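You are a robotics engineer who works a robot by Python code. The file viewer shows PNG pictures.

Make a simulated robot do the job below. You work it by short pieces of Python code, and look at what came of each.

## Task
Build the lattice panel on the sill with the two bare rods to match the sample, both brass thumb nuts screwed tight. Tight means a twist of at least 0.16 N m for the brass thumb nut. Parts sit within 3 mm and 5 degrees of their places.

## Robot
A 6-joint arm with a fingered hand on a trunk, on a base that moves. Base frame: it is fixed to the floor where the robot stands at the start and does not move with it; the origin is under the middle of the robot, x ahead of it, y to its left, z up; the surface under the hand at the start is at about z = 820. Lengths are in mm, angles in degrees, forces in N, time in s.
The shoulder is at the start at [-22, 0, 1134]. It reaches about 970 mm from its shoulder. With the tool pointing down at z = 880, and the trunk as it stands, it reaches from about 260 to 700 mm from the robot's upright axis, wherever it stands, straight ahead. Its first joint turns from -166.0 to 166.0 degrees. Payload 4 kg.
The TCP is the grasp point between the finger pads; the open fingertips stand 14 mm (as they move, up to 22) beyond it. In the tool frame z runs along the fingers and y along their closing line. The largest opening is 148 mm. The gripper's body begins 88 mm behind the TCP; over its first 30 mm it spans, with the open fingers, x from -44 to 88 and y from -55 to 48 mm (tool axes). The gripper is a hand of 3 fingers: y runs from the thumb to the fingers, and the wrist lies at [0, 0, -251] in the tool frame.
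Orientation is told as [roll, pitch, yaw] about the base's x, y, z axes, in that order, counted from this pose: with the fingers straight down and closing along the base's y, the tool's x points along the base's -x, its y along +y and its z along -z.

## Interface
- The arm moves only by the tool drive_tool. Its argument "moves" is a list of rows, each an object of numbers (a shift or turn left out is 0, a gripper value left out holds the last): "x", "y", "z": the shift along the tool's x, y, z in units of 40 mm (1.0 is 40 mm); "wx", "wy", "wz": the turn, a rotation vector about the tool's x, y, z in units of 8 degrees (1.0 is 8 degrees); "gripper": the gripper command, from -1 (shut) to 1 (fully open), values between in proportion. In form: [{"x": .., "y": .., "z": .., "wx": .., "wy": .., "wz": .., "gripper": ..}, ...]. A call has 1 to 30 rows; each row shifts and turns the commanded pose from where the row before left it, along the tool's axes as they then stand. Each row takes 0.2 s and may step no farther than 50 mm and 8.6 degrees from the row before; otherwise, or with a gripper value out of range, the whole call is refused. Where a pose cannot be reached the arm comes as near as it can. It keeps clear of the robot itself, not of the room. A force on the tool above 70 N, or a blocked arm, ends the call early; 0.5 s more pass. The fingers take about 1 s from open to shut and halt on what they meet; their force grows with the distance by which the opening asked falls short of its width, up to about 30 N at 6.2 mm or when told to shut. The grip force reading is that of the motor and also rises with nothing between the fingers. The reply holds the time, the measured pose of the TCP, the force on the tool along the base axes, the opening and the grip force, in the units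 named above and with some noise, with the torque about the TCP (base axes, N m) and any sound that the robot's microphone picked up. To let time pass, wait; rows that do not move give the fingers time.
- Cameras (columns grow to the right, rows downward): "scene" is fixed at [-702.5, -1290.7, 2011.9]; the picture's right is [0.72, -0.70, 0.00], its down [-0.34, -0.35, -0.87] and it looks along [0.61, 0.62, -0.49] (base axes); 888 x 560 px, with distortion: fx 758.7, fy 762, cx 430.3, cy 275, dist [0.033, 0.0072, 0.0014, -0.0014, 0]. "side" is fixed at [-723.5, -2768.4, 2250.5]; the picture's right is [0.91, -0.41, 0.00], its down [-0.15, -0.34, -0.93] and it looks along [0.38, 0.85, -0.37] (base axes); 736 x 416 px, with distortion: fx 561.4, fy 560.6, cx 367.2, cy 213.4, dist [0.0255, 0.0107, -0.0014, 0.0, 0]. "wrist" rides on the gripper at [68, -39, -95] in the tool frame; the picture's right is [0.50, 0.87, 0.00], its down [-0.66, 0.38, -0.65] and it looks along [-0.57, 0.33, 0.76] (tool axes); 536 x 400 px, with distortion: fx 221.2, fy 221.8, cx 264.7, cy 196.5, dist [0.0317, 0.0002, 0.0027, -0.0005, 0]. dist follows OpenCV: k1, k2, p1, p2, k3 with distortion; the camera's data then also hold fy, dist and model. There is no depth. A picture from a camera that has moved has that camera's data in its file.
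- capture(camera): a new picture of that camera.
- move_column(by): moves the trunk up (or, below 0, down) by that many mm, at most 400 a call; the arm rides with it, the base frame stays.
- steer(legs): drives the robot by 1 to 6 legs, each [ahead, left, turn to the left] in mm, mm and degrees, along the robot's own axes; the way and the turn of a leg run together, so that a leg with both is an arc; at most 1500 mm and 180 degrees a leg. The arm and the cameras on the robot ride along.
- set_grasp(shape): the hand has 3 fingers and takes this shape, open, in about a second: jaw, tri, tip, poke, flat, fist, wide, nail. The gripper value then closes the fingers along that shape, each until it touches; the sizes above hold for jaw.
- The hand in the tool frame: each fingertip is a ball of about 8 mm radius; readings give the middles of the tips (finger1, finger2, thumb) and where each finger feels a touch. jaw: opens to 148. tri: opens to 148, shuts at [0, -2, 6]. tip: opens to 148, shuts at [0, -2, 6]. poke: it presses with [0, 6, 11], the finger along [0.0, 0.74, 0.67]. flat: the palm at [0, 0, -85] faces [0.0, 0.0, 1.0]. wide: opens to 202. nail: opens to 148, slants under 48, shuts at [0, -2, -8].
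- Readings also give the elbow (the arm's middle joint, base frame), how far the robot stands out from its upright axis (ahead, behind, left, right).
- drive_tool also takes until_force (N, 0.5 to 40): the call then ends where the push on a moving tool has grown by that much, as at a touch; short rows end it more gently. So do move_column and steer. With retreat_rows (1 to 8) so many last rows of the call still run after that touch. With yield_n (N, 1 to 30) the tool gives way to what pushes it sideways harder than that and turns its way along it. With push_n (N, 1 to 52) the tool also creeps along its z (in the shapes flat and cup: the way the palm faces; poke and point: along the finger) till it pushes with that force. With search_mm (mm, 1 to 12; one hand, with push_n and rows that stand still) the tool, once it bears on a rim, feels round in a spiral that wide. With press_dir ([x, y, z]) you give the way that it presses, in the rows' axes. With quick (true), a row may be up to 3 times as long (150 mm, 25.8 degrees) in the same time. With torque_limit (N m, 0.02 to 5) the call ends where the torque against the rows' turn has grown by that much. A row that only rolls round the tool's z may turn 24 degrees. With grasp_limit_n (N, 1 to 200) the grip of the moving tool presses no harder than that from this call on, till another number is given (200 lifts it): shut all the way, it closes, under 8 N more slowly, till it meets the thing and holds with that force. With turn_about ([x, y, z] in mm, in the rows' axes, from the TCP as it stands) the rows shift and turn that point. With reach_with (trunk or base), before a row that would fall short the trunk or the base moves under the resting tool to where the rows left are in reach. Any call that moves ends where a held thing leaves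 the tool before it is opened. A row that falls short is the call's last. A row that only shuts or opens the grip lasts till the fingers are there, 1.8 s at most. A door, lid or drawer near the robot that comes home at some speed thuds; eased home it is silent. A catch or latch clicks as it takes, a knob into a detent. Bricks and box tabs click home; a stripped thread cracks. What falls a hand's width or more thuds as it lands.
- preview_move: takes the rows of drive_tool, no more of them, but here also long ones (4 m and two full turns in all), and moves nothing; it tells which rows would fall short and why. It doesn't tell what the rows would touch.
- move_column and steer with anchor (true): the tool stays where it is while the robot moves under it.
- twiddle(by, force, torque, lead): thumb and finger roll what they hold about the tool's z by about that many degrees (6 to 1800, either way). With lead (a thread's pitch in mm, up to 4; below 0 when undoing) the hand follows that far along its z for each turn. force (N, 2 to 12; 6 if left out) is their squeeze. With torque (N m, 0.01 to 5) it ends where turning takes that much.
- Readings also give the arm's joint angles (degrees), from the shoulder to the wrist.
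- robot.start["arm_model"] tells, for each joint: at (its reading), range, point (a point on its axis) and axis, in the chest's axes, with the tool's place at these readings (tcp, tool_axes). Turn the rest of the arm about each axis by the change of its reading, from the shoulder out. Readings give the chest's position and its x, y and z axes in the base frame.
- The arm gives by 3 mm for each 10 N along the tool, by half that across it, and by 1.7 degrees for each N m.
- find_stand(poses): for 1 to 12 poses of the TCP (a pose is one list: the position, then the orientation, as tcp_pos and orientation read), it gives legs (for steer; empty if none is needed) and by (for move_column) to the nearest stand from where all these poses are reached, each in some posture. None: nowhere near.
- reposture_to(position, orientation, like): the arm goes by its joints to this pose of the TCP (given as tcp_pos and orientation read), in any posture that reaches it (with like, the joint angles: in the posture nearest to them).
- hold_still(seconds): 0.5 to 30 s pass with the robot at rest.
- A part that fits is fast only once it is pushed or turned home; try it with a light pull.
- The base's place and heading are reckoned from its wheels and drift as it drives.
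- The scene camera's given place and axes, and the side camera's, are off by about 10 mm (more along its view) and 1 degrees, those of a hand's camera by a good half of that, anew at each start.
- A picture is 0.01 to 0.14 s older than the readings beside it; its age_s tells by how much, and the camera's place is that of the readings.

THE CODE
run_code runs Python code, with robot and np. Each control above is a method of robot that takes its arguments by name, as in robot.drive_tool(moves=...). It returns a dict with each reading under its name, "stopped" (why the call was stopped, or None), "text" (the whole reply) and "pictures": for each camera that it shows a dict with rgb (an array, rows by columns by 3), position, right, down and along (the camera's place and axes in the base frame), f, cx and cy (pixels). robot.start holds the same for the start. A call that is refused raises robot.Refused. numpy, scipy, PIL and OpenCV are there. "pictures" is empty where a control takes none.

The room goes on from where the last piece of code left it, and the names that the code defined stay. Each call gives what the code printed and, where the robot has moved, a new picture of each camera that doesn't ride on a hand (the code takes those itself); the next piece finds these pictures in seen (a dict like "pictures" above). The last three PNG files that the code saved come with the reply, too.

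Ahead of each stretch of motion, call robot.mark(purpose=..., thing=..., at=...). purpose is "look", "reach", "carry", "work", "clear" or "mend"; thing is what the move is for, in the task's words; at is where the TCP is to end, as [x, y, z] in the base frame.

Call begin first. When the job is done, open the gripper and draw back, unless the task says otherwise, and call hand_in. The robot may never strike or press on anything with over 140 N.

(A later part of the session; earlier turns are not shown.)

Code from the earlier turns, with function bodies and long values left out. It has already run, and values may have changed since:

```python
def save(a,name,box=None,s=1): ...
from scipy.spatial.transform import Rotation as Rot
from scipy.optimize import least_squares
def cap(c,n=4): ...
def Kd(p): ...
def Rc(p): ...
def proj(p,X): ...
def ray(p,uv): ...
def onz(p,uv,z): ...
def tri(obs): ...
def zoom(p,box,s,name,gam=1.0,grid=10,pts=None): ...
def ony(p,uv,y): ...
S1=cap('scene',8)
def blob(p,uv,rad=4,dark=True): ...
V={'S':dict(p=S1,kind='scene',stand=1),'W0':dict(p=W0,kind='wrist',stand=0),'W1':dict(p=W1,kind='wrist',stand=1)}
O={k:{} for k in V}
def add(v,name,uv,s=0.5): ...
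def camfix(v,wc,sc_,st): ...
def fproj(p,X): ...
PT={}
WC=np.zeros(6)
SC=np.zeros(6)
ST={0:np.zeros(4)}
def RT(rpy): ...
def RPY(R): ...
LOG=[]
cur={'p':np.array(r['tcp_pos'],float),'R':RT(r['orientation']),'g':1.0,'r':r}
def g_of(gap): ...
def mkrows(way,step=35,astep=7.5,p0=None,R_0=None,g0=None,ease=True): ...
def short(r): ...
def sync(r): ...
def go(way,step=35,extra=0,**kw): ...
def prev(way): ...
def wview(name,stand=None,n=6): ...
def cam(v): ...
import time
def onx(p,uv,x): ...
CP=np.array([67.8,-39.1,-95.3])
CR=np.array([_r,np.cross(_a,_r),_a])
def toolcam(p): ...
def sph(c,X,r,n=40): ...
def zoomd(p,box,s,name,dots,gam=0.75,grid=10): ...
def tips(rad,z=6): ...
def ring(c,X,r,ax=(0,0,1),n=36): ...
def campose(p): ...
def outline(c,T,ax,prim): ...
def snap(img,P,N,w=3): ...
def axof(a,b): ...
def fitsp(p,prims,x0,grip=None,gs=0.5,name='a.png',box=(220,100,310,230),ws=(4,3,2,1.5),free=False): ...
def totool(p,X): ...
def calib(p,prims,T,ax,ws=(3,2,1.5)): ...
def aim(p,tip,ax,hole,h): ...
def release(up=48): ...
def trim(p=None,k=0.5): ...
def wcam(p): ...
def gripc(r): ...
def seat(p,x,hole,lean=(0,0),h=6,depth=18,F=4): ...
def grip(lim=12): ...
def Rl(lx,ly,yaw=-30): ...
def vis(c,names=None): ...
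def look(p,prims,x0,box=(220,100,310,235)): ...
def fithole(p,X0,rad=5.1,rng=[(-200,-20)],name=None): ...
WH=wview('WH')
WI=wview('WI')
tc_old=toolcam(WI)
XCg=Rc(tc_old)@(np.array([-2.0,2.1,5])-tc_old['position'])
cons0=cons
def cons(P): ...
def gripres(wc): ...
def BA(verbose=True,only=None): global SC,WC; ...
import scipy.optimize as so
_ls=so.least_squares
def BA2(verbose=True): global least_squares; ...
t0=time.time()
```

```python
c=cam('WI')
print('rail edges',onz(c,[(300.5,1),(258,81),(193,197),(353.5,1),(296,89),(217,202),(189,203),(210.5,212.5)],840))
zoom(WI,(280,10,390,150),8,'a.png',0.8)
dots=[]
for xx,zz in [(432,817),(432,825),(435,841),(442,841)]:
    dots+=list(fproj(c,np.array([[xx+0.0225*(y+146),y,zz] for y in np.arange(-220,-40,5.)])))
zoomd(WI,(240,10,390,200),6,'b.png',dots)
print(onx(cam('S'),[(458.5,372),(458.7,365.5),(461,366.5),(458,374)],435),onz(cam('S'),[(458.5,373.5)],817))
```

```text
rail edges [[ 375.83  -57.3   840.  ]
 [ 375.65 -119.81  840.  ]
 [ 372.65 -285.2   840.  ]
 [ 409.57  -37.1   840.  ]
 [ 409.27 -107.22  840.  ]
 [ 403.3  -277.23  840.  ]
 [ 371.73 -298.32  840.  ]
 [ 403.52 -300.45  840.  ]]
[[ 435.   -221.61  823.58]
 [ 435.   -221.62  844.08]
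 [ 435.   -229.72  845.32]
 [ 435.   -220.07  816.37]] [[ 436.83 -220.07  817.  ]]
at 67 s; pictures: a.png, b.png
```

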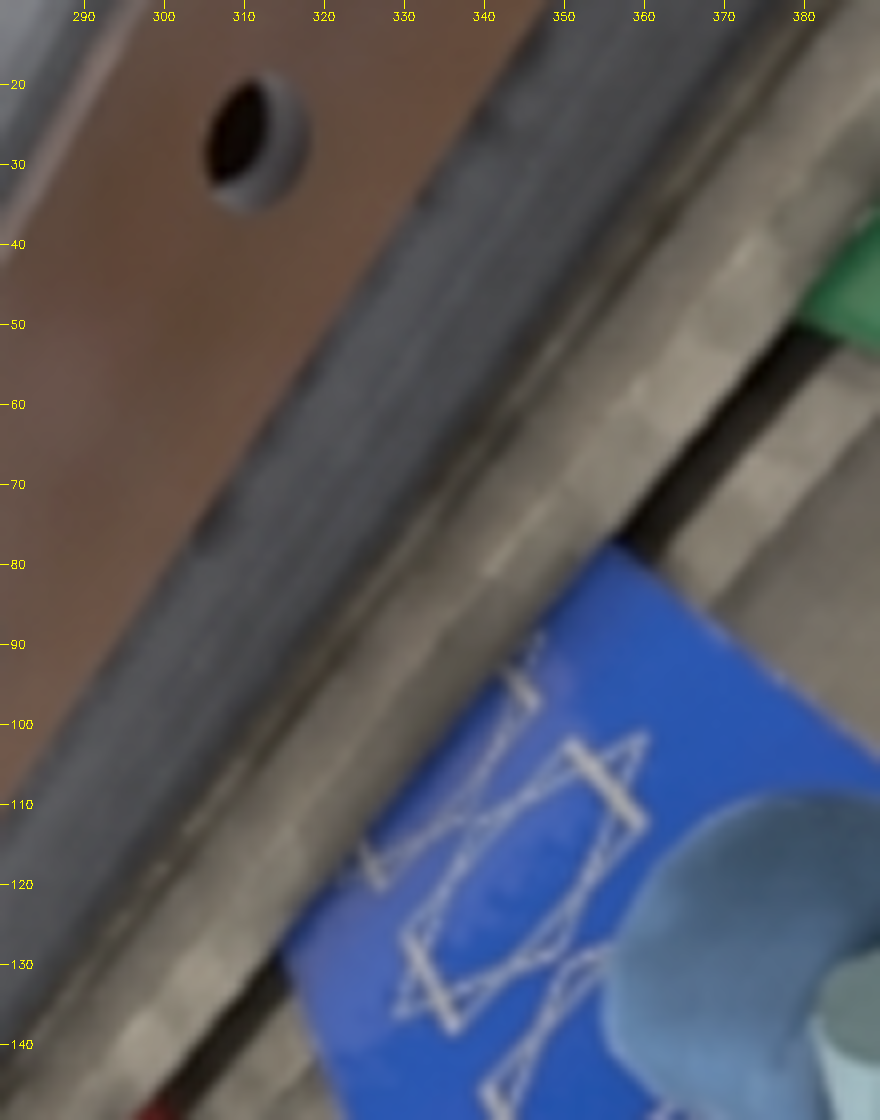

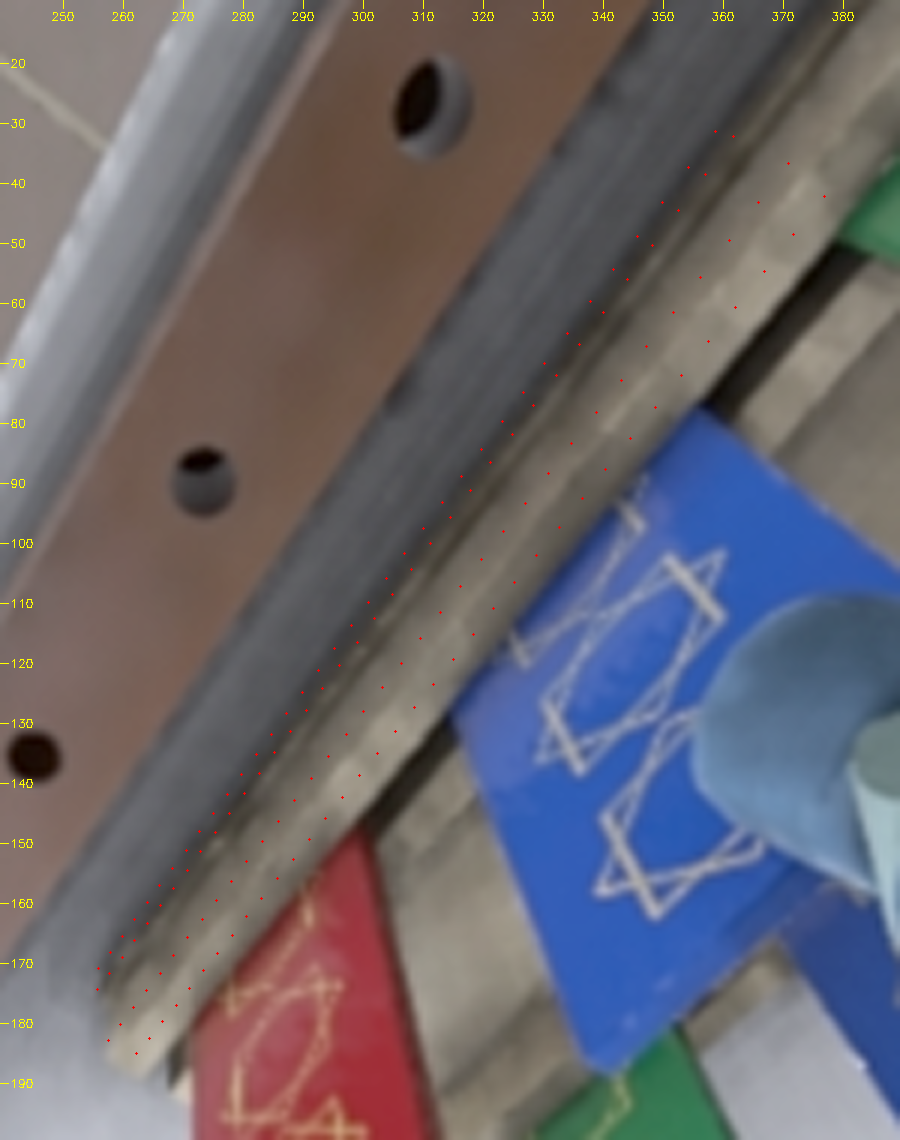

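```python
YR=[0,0,-91.3]
robot.mark(purpose='reach',thing='middle rail',at=[391,-145.6,836])
r=go([([390.8,-145.6,905],YR,g_of(102),25)],extra=1);print(r['fingertips']);trim(None,0.4)
r=go([([390.8,-145.6,836],None,None,5)],until_force=3);print(r['fingertips'])
WJ=wview('WJ');zoom(WJ,(0,0,536,400),2.3,'a.png',0.7,grid=50,pts=vis(cam('WJ')))
```

```text
t 68.6 tcp [391.5, -144.4, 904.2] [-0.1, 0.1, -91.4] F [-0.7, 0.3, 0.5] T [-0.01, 0.02, 0.0] gap 101.7 0.1 stop: None
    ["joints allow a turn about the tool's z of: [240.0, -100.0]"]
[[50.2, 28.4, 7.1], [-50.4, 28.8, 6.0], [-0.2, -59.1, 5.0]]
t 71.7 tcp [390.7, -145.5, 838.2] [-0.1, 0.1, -91.4] F [0.1, 0.2, 1.3] T [0.0, 0.02, 0.0] gap 102.2 0.0 stop: None
    ["joints allow a turn about the tool's z of: [240.0, -90.0]"]
[[51.4, 28.4, 7.0], [-50.5, 28.2, 6.1], [-0.2, -59.1, 5.0]]
at 72 s; pictures: scene, side, a.png
```

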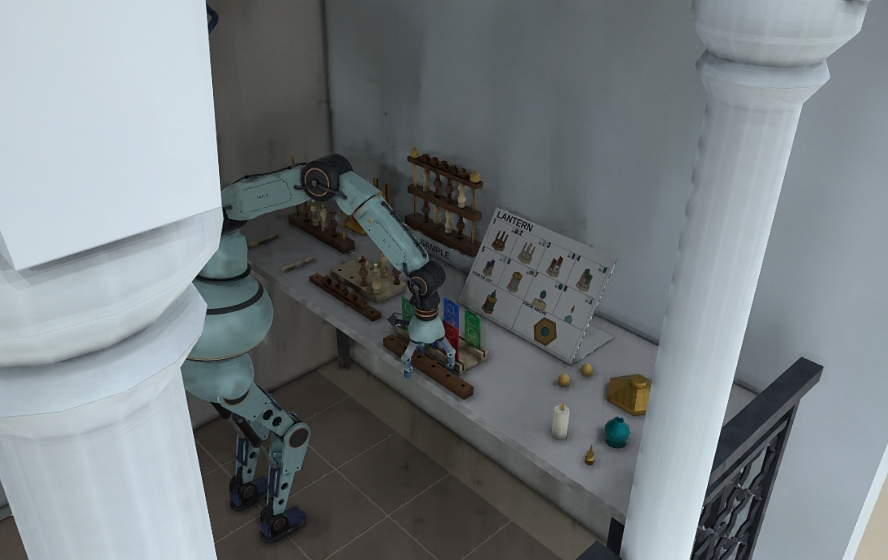

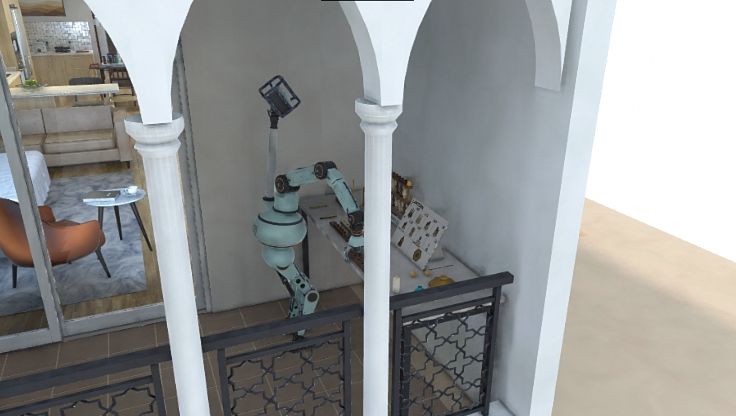

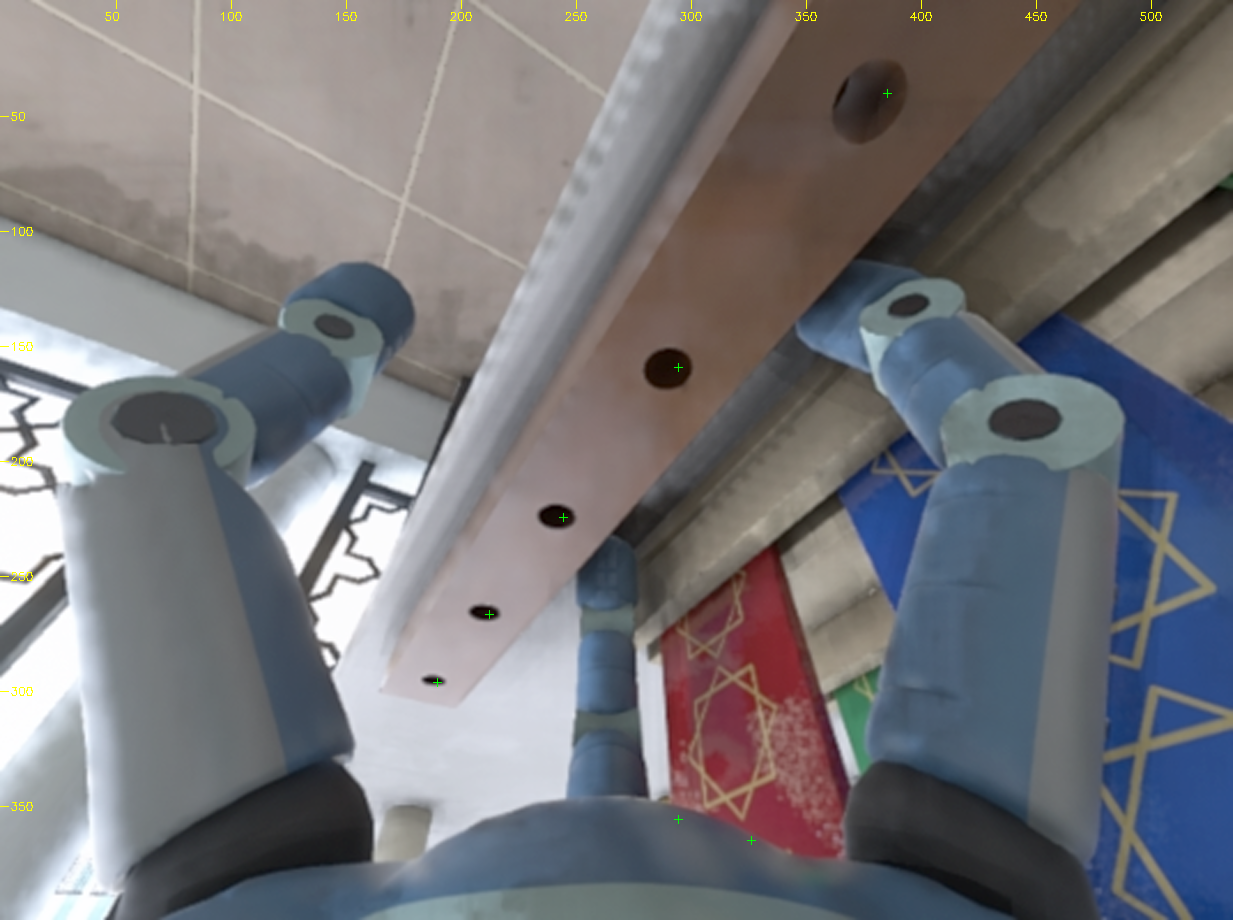

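```python
WJ=wview('WJ')
# rail frame: origin middle of top face, x along the rail (tool x), y across, z down
def railfeat(c,pose,dims,feats):
    R=Rot.from_rotvec(np.radians(pose[3:6])).as_matrix();Ps=[];Ns=[]
    for f in feats:
        if f[0]=='h':
            a=np.radians(np.arange(0,360,15.));rr=dims['re'] if abs(f[1])>2 else dims['ri']
            g=lambda a:np.c_[f[1]*dims['p']+rr*np.cos(a),rr*np.sin(a),0*a]
            A,B=g(a),g(a+.01)
        elif f[0]=='l':   # long edge: side, depth(0 top, 1 bottom), x range
            xs=np.arange(f[3],f[4],4.);A=np.c_[xs,0*xs+f[1]*dims['w']/2,0*xs+f[2]*dims['t']];B=A+[0.1,0,0]
        elif f[0]=='e':
            ys=np.arange(-12,12.1,3.);A=np.c_[0*ys+f[1]*dims['L']/2,ys,0*ys];B=A+[0,0.1,0]
        P=fproj(c,A@R.T+pose[:3]);t=fproj(c,B@R.T+pose[:3])-P;t/=np.linalg.norm(t,axis=1)[:,None]
        Ps.append(P);Ns.append(np.c_[t[:,1],-t[:,0]])
    return Ps,Ns
def fitrail(p,pose,dims,feats,free=(),prior=None,ws=(5,3,2,1.5,1.2),name='a.png',box=(150,0,480,320),s=3.5):
    c=toolcam(p);img=p['rgb'].astype(float);dims=dict(dims);x=np.r_[pose,[dims[k] for k in free]]
    def un(x):
        d=dict(dims);d.update(zip(free,x[6:]));return x[:6],d
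    for w in ws:
        Ps,Ns=railfeat(c,*un(x),feats);P=np.vstack(Ps);N=np.vstack(Ns);Q,ok=snap(img,P,N,w)
        ok&=(P[:,0]>3)&(P[:,0]<532)&(P[:,1]>3)&(P[:,1]<396)
        def res(x):
            r=((np.vstack(railfeat(c,*un(x),feats)[0])-Q)*N).sum(1)*ok/0.4
            return r if prior is None else np.r_[r,prior(x)]
        so_=_ls(res,x,loss='soft_l1');x=so_.x
    Ps,Ns=railfeat(c,*un(x),feats);e=((np.vstack(Ps)-Q)*N).sum(1);i=0;out=[]
    for f,Pk in zip(feats,Ps):
        k=slice(i,i+len(Pk));i+=len(Pk);out.append((f[:3],round(float(e[k][ok[k]].mean()),2) if ok[k].any() else None,round(float(e[k][ok[k]].std()),2) if ok[k].any() else None))
    sd=np.sqrt(np.diag(np.linalg.pinv(so_.jac.T@so_.jac)))
    print('pose',x[:6],'sd',sd[:6],dict(zip(free,x[6:].round(2))));print(out)
    if name: zoomd(p,box,s,name,np.vstack(Ps),grid=20)
    return un(x)
DM=dict(p=54,ri=5.3,re=4.8,w=32,t=24,L=310)
FM=[('h',1.5),('h',.5),('h',-.5),('h',-1.5),('h',-2.5),('l',1,0,-150,-75),('l',1,0,-15,30),('l',1,0,65,95),('l',-1,0,-150,95),('e',-1)]
ctr=totool(WJ,(PT['mid3']+PT['mid4'])/2);print(ctr,campose(WJ)[0],RPY(campose(WJ)[1]))
poseJ,DM=fitrail(WJ,np.r_[ctr+[0,-1.5,1],0,0,0],DM,FM,free=('ri','re','w','L'),prior=lambda x:[x[3]/0.1])
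zoom(WJ,(250,40,360,200),7,'b.png',0.7)
```

```text
[ 2.12  0.2  -2.87] [ 390.86 -147.71  837.17] [  0.11   0.   -91.37]
pose [-0.02 -0.72 -1.69 -0.   -0.03 -0.02] sd [0.04 0.04 0.08 0.1  0.04 0.02] {'ri': np.float64(5.19), 're': np.float64(4.05), 'w': np.float64(32.01), 'L': np.float64(309.94)}
[(('h', 1.5), -0.18, 0.2), (('h', 0.5), 0.04, 0.08), (('h', -0.5), 0.16, 0.07), (('h', -1.5), 0.25, 0.09), (('h', -2.5), 0.01, 0.09), (('l', 1, 0), 0.12, 0.15), (('l', 1, 0), -0.03, 0.13), (('l', 1, 0), -0.04, 0.16), (('l', -1, 0), -0.01, 0.13), (('e', -1), 0.0, 0.08)]
at 72 s; pictures: a.png, b.png
```

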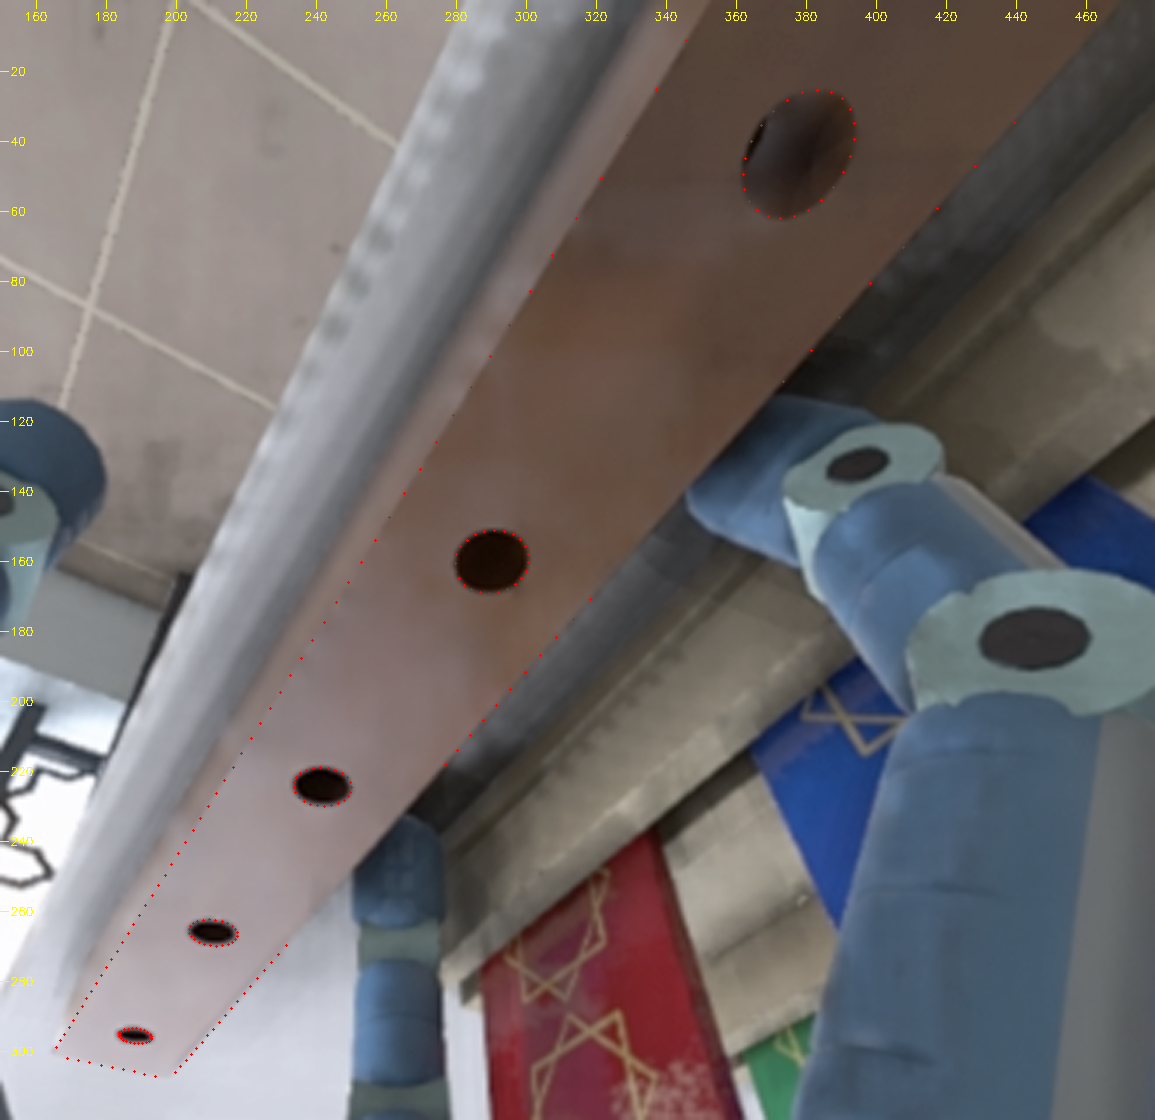

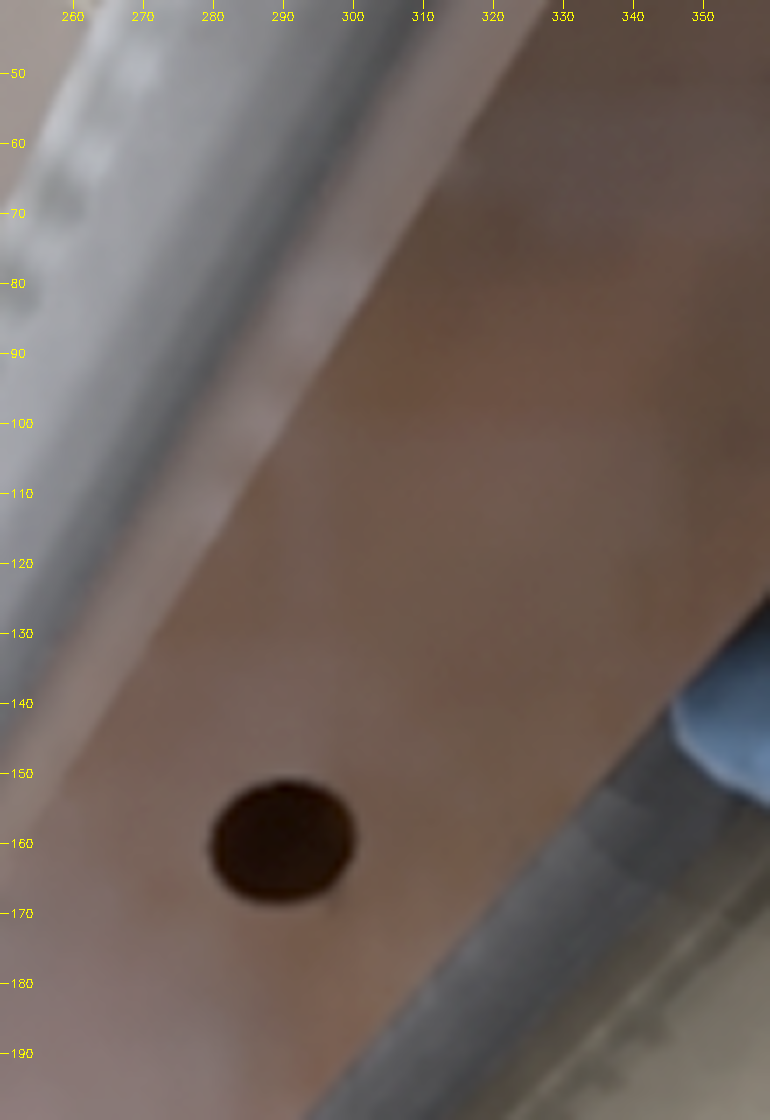

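```python
r=grip(20)
time.sleep(0.2)
WK=wview('WK');zoom(WK,(0,0,536,400),2.3,'b.png',0.7,grid=50)
```

```text
t 74.8 tcp [391.0, -146.5, 839.0] [0.1, -0.1, -91.3] F [-0.4, 0.5, 2.5] T [-0.02, -0.01, -0.01] gap 41.6 19.9 stop: None
    ['mean force: [0.07, -0.1, 0.29]', 'touch: [[2.6, 3.1, 1.4], [-3.6, 2.9, -0.4], [-0.6, -31.6, 5.3]]', "joints allow a turn about the tool's z of: [240.0, -90.0]"]
[[4.7, 5.5, -0.1], [-6.8, 6.6, 0.6], [0.0, -36.6, 5.7]]
at 75 s; pictures: scene, side, b.png
```

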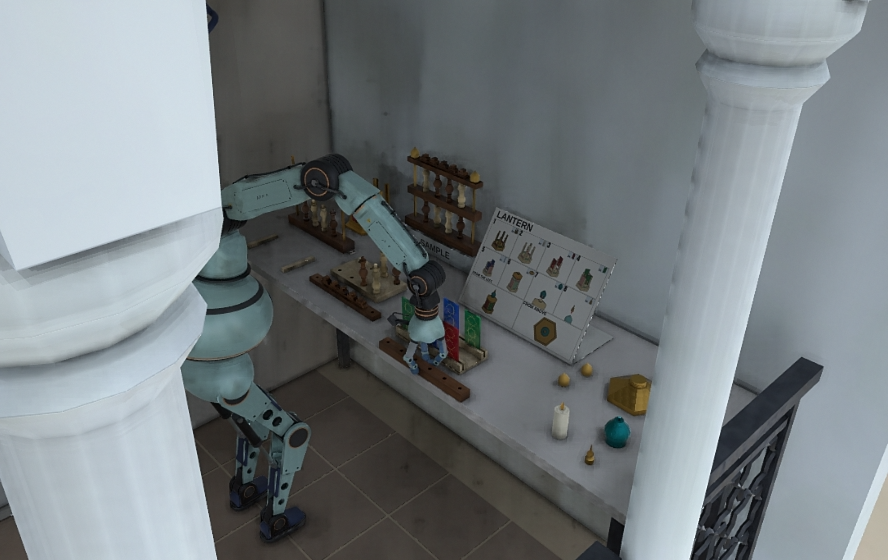

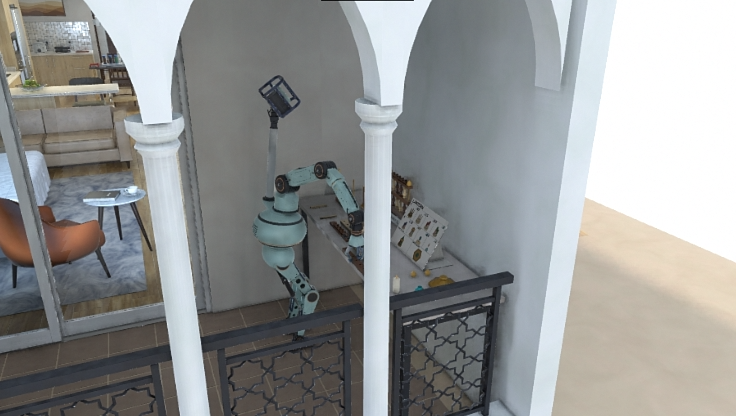

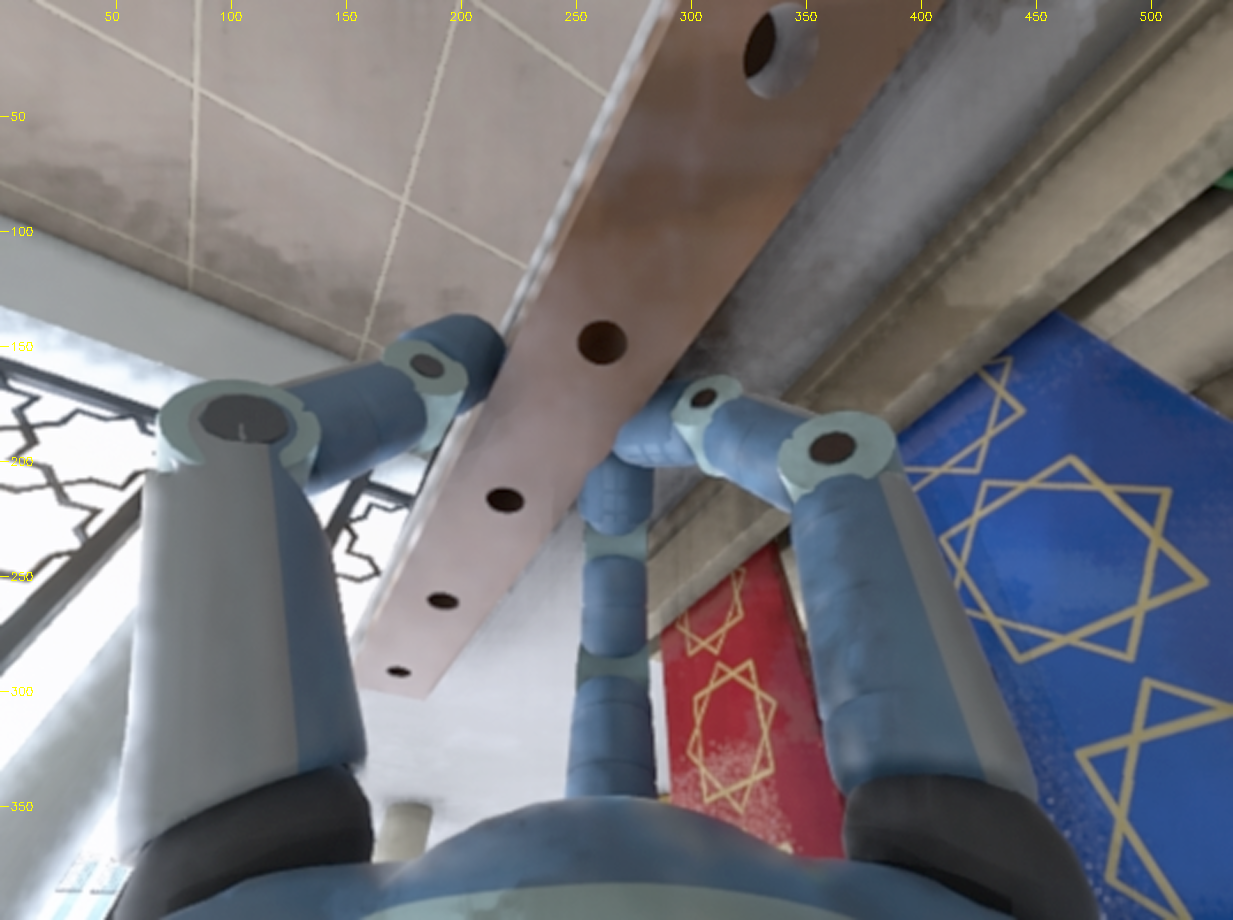

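```python
WK=wview('WK')
FM2=[('h',1.5),('h',.5),('h',-.5),('h',-1.5),('h',-2.5),('l',1,0,-150,-45),('l',1,0,25,95),('l',-1,0,-130,-15),('l',-1,0,20,95)]
poseK,_=fitrail(WK,np.array([0,-14.5,-1.7,0,0,0]),DM,FM2,ws=(7,5,3,2,1.5),box=(130,0,440,320))
t,R=campose(WK);print(t,RPY(R),t+R@poseK[:3],cur['p'])
c=wcam(WK);print('table edge',onz(c,[(283,2),(262,43),(222,128),(181,212)],816))
```

```text
pose [ -2.21 -15.4   -0.53  -0.52   0.02  -0.64] sd [0.06 0.03 0.1  0.4  0.05 0.02] {}
[(('h', 1.5), -0.39, 0.23), (('h', 0.5), -0.02, 0.09), (('h', -0.5), 0.17, 0.09), (('h', -1.5), 0.21, 0.09), (('h', -2.5), -0.03, 0.1), (('l', 1, 0), 0.02, 0.17), (('l', 1, 0), 0.07, 0.35), (('l', -1, 0), -0.1, 0.33), (('l', -1, 0), 0.01, 0.12)]
[ 390.97 -147.13  839.58] [  0.08  -0.28 -91.3 ] [ 375.52 -148.98  840.1 ] [ 390.8 -145.6  836. ]
table edge [[ 358.7   -71.96  816.  ]
 [ 357.6   -87.68  816.  ]
 [ 356.4  -132.88  816.  ]
 [ 353.89 -210.03  816.  ]]
at 75 s; pictures: a.png
```

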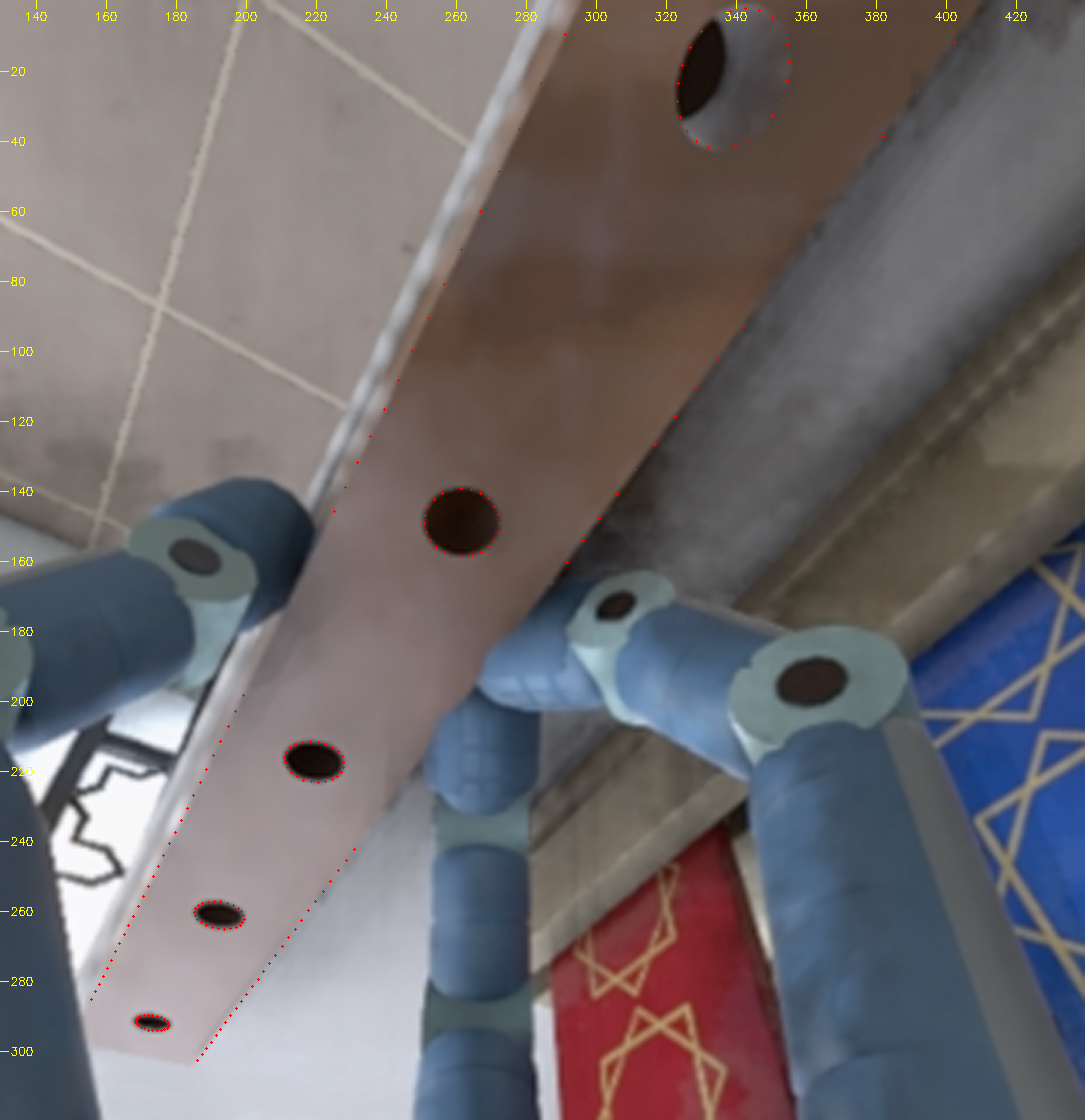

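```python
robot.mark(purpose='mend',thing='middle rail',at=[385.5,-149,835])
def setg(gap,**kw):
    r=robot.drive_tool(moves=[dict(gripper=g_of(gap))],**kw);LOG.append(r);cur['g']=g_of(gap);cur['r']=r;short(r);print(r['fingertips']);return r
setg(68)
r=go([(cur['p']+[-5.5,-2,-4],[0,0,-90.8],None)])
r=setg(39,grasp_limit_n=16)
time.sleep(0.2)
WL=wview('WL')
FM3=[('h',1.5),('h',.5),('h',-.5),('h',-1.5),('h',-2.5),('l',1,0,-150,-65),('l',1,0,50,90),('l',-1,0,-130,-15),('l',-1,0,20,90)]
poseL,_=fitrail(WL,np.array([0,-10,-4.5,0,0,0]),DM,FM3,ws=(8,5,3,2,1.5),box=(130,0,440,320))
t,R=campose(WL);print(t,RPY(R),t+R@poseL[:3],cur['p'])
```

```text
t 76.2 tcp [390.7, -145.9, 836.8] [0.0, 0.1, -91.4] F [0.2, 0.2, 0.6] T [-0.01, 0.03, 0.01] gap 68.5 0.1 stop: None
    ['mean force: [0.24, 0.27, 0.69]', "joints allow a turn about the tool's z of: [240.0, -90.0]"]
[[36.0, 20.3, 5.9], [-35.7, 20.9, 5.8], [-0.2, -42.3, 5.8]]
t 76.8 tcp [385.7, -147.3, 834.9] [0.1, 0.0, -91.0] F [0.8, 1.0, 3.3] T [0.0, -0.07, 0.04] gap 68.8 0.1 stop: None
    ['touch: [[37.1, 20.2, 15.3], [-37.1, 19.3, 15.7], -]', "joints allow a turn about the tool's z of: [240.0, -90.0]"]
t 78.1 tcp [386.3, -147.9, 833.3] [0.0, 0.0, -90.9] F [-0.2, -0.3, 0.9] T [0.01, 0.01, 0.04] gap 40.7 14.1 stop: None
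    ['mean force: [0.26, 0.11, 1.56]', 'touch: [[14.1, 7.3, 3.3], [-13.8, 6.6, 3.8], [-0.6, -23.6, 5.7]]', "joints allow a turn about the tool's z of: [240.0, -90.0]"]
[[14.3, 13.0, 2.6], [-14.0, 13.0, 2.0], [-0.1, -28.6, 4.6]]
pose [ 0.21 -9.45 -5.87 -1.85  0.02 -0.12] sd [0.03 0.03 0.07 0.34 0.04 0.02] {}
[(('h', 1.5), -0.08, 0.38), (('h', 0.5), 0.05, 0.08), (('h', -0.5), 0.19, 0.09), (('h', -1.5), 0.2, 0.11), (('h', -2.5), -0.02, 0.1), (('l', 1, 0), 0.14, 0.35), (('l', 1, 0), -0.08, 0.09), (('l', -1, 0), -0.1, 0.32), (('l', -1, 0), 0.05, 0.15)]
[ 385.08 -148.5   833.28] [ -0.02  -0.09 -90.82] [ 375.64 -148.15  839.15] [ 385.3 -147.6  832. ]
at 78 s; pictures: scene, side, a.png
```

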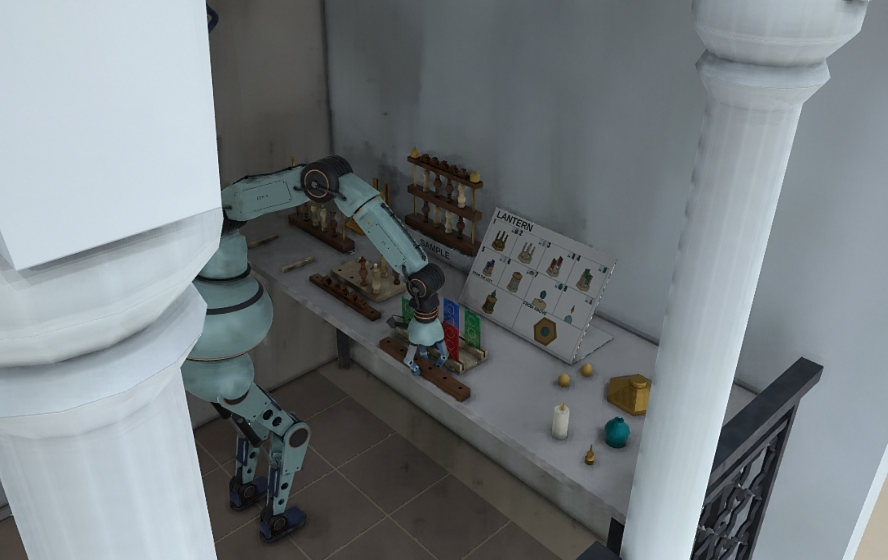

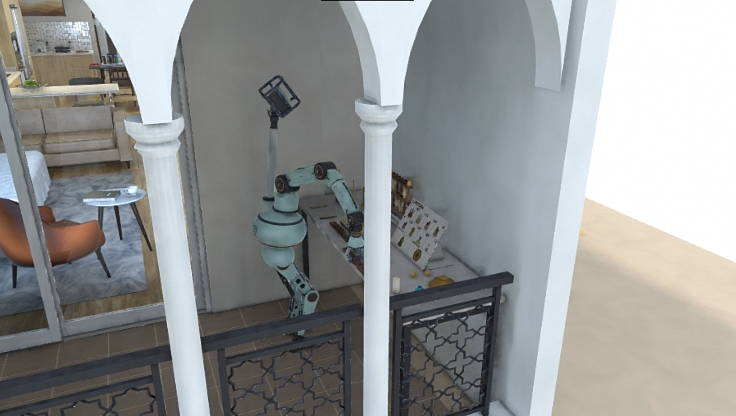

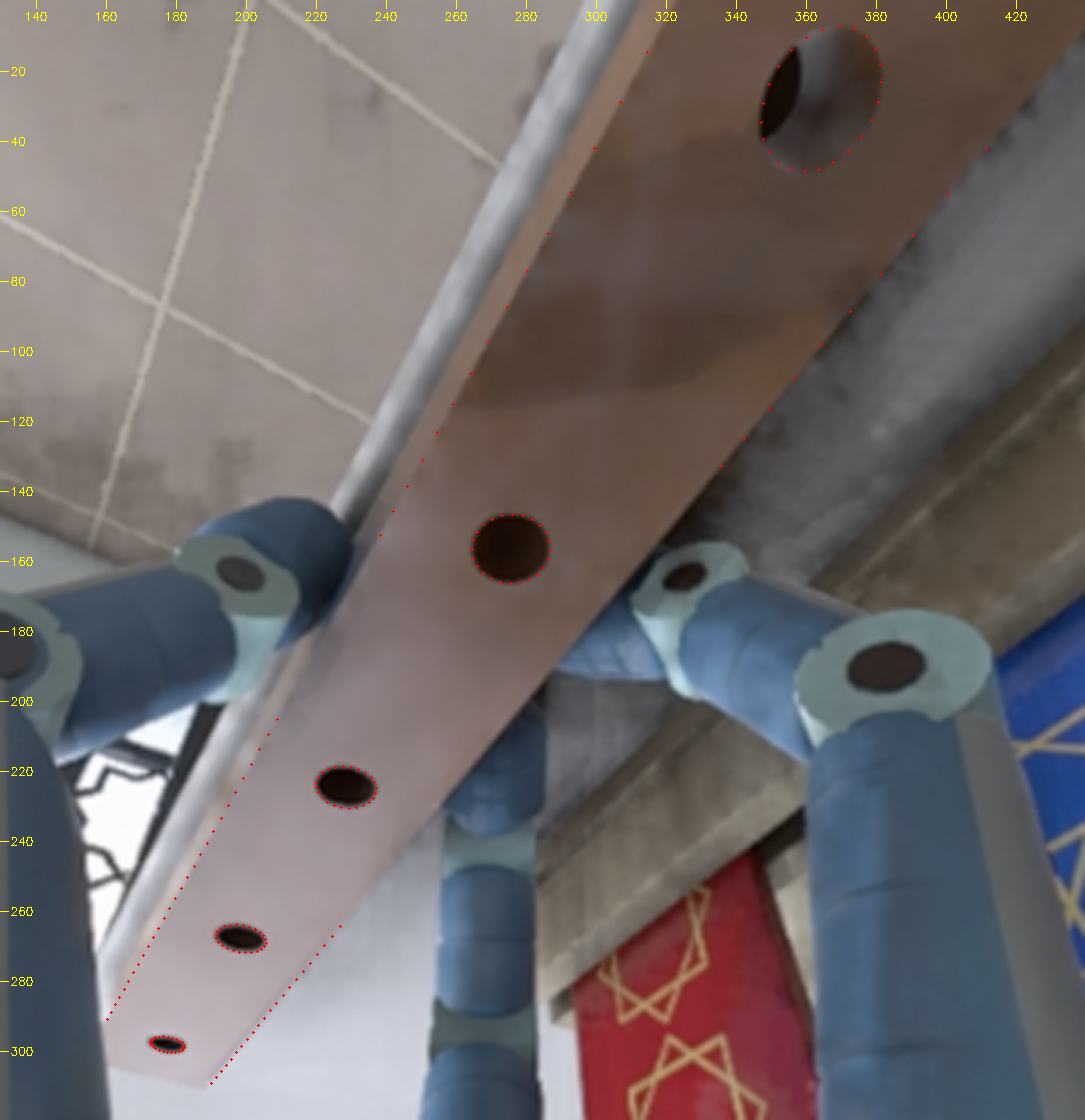

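```python
trim(WL,0.7);p=cur['p'].copy();YR=[0,0,-91.3]
robot.mark(purpose='carry',thing='middle rail',at=[663.7,656,948])
r=go([(p+[0,0,12],None,None,6),(p+[0,0,40],None,None,14),(p+[0,5,130],None,None,30)]);print(r['fingertips'])
WM=wview('WM');poseM,_=fitrail(WM,poseL,DM,FM3,ws=(5,3,2,1.5),name=None)
assert np.abs(poseM-poseL).max()<4
r=go([([400,-60,1020],None,None,30),([470,250,1090],YR,None,42),([560,560,1112],None,None,42),([590,635,1112],None,None,28),([600,657,1112],None,None,14)],extra=1);print(r['fingertips'])
time.sleep(0.3)
WN=wview('WN');poseN,_=fitrail(WN,poseM,DM,FM3,ws=(5,3,2,1.5),box=(130,0,440,320),name='b.png')
zoom(WN,(0,0,536,400),2.3,'a.png',0.7,grid=50,pts=vis(cam('WN')))
```

```text
t 80.2 tcp [385.1, -144.7, 962.3] [0.1, 0.0, -90.9] F [-1.0, -0.8, -1.3] T [0.02, 0.0, 0.01] gap 40.8 7.4 stop: None
    ['touch: [[17.4, 8.6, 3.9], [-16.1, 7.1, 4.7], [-0.4, -24.9, 6.7]]', "joints allow a turn about the tool's z of: [240.0, -90.0]"]
[[17.3, 14.2, 3.2], [-16.1, 14.2, 3.7], [-0.5, -30.5, 6.1]]
pose [ 0.   -9.31 -4.23 -0.61 -0.08  0.39] sd [0.03 0.03 0.07 0.32 0.04 0.02] {}
[(('h', 1.5), -0.22, 0.35), (('h', 0.5), -0.03, 0.09), (('h', -0.5), 0.16, 0.09), (('h', -1.5), 0.27, 0.08), (('h', -2.5), -0.05, 0.07), (('l', 1, 0), 0.07, 0.26), (('l', 1, 0), -0.1, 0.06), (('l', -1, 0), -0.05, 0.24), (('l', -1, 0), 0.07, 0.07)]
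t 85.9 tcp [597.0, 655.9, 1112.7] [-0.2, 0.2, -91.4] F [-0.2, -0.3, -1.5] T [0.01, -0.02, -0.03] gap 40.3 7.0 stop: None
    ['touch: [[22.2, 8.1, 4.7], [-21.5, 8.2, 4.8], [0.5, -24.9, 6.6]]', "joints allow a turn about the tool's z of: [140.0, -200.0]"]
[[22.1, 15.4, 5.0], [-21.2, 14.5, 4.4], [-0.5, -30.5, 6.1]]
pose [-0.21 -7.8  -1.    4.1   0.08  0.54] sd [0.03 0.03 0.07 0.27 0.04 0.02] {}
[(('h', 1.5), 0.01, 0.47), (('h', 0.5), -0.03, 0.11), (('h', -0.5), 0.13, 0.09), (('h', -1.5), 0.27, 0.07), (('h', -2.5), -0.01, 0.13), (('l', 1, 0), -0.01, 0.38), (('l', 1, 0), -0.04, 0.31), (('l', -1, 0), -0.02, 0.12), (('l', -1, 0), -0.01, 0.09)]
at 86 s; pictures: scene, side, b.png, a.png
```

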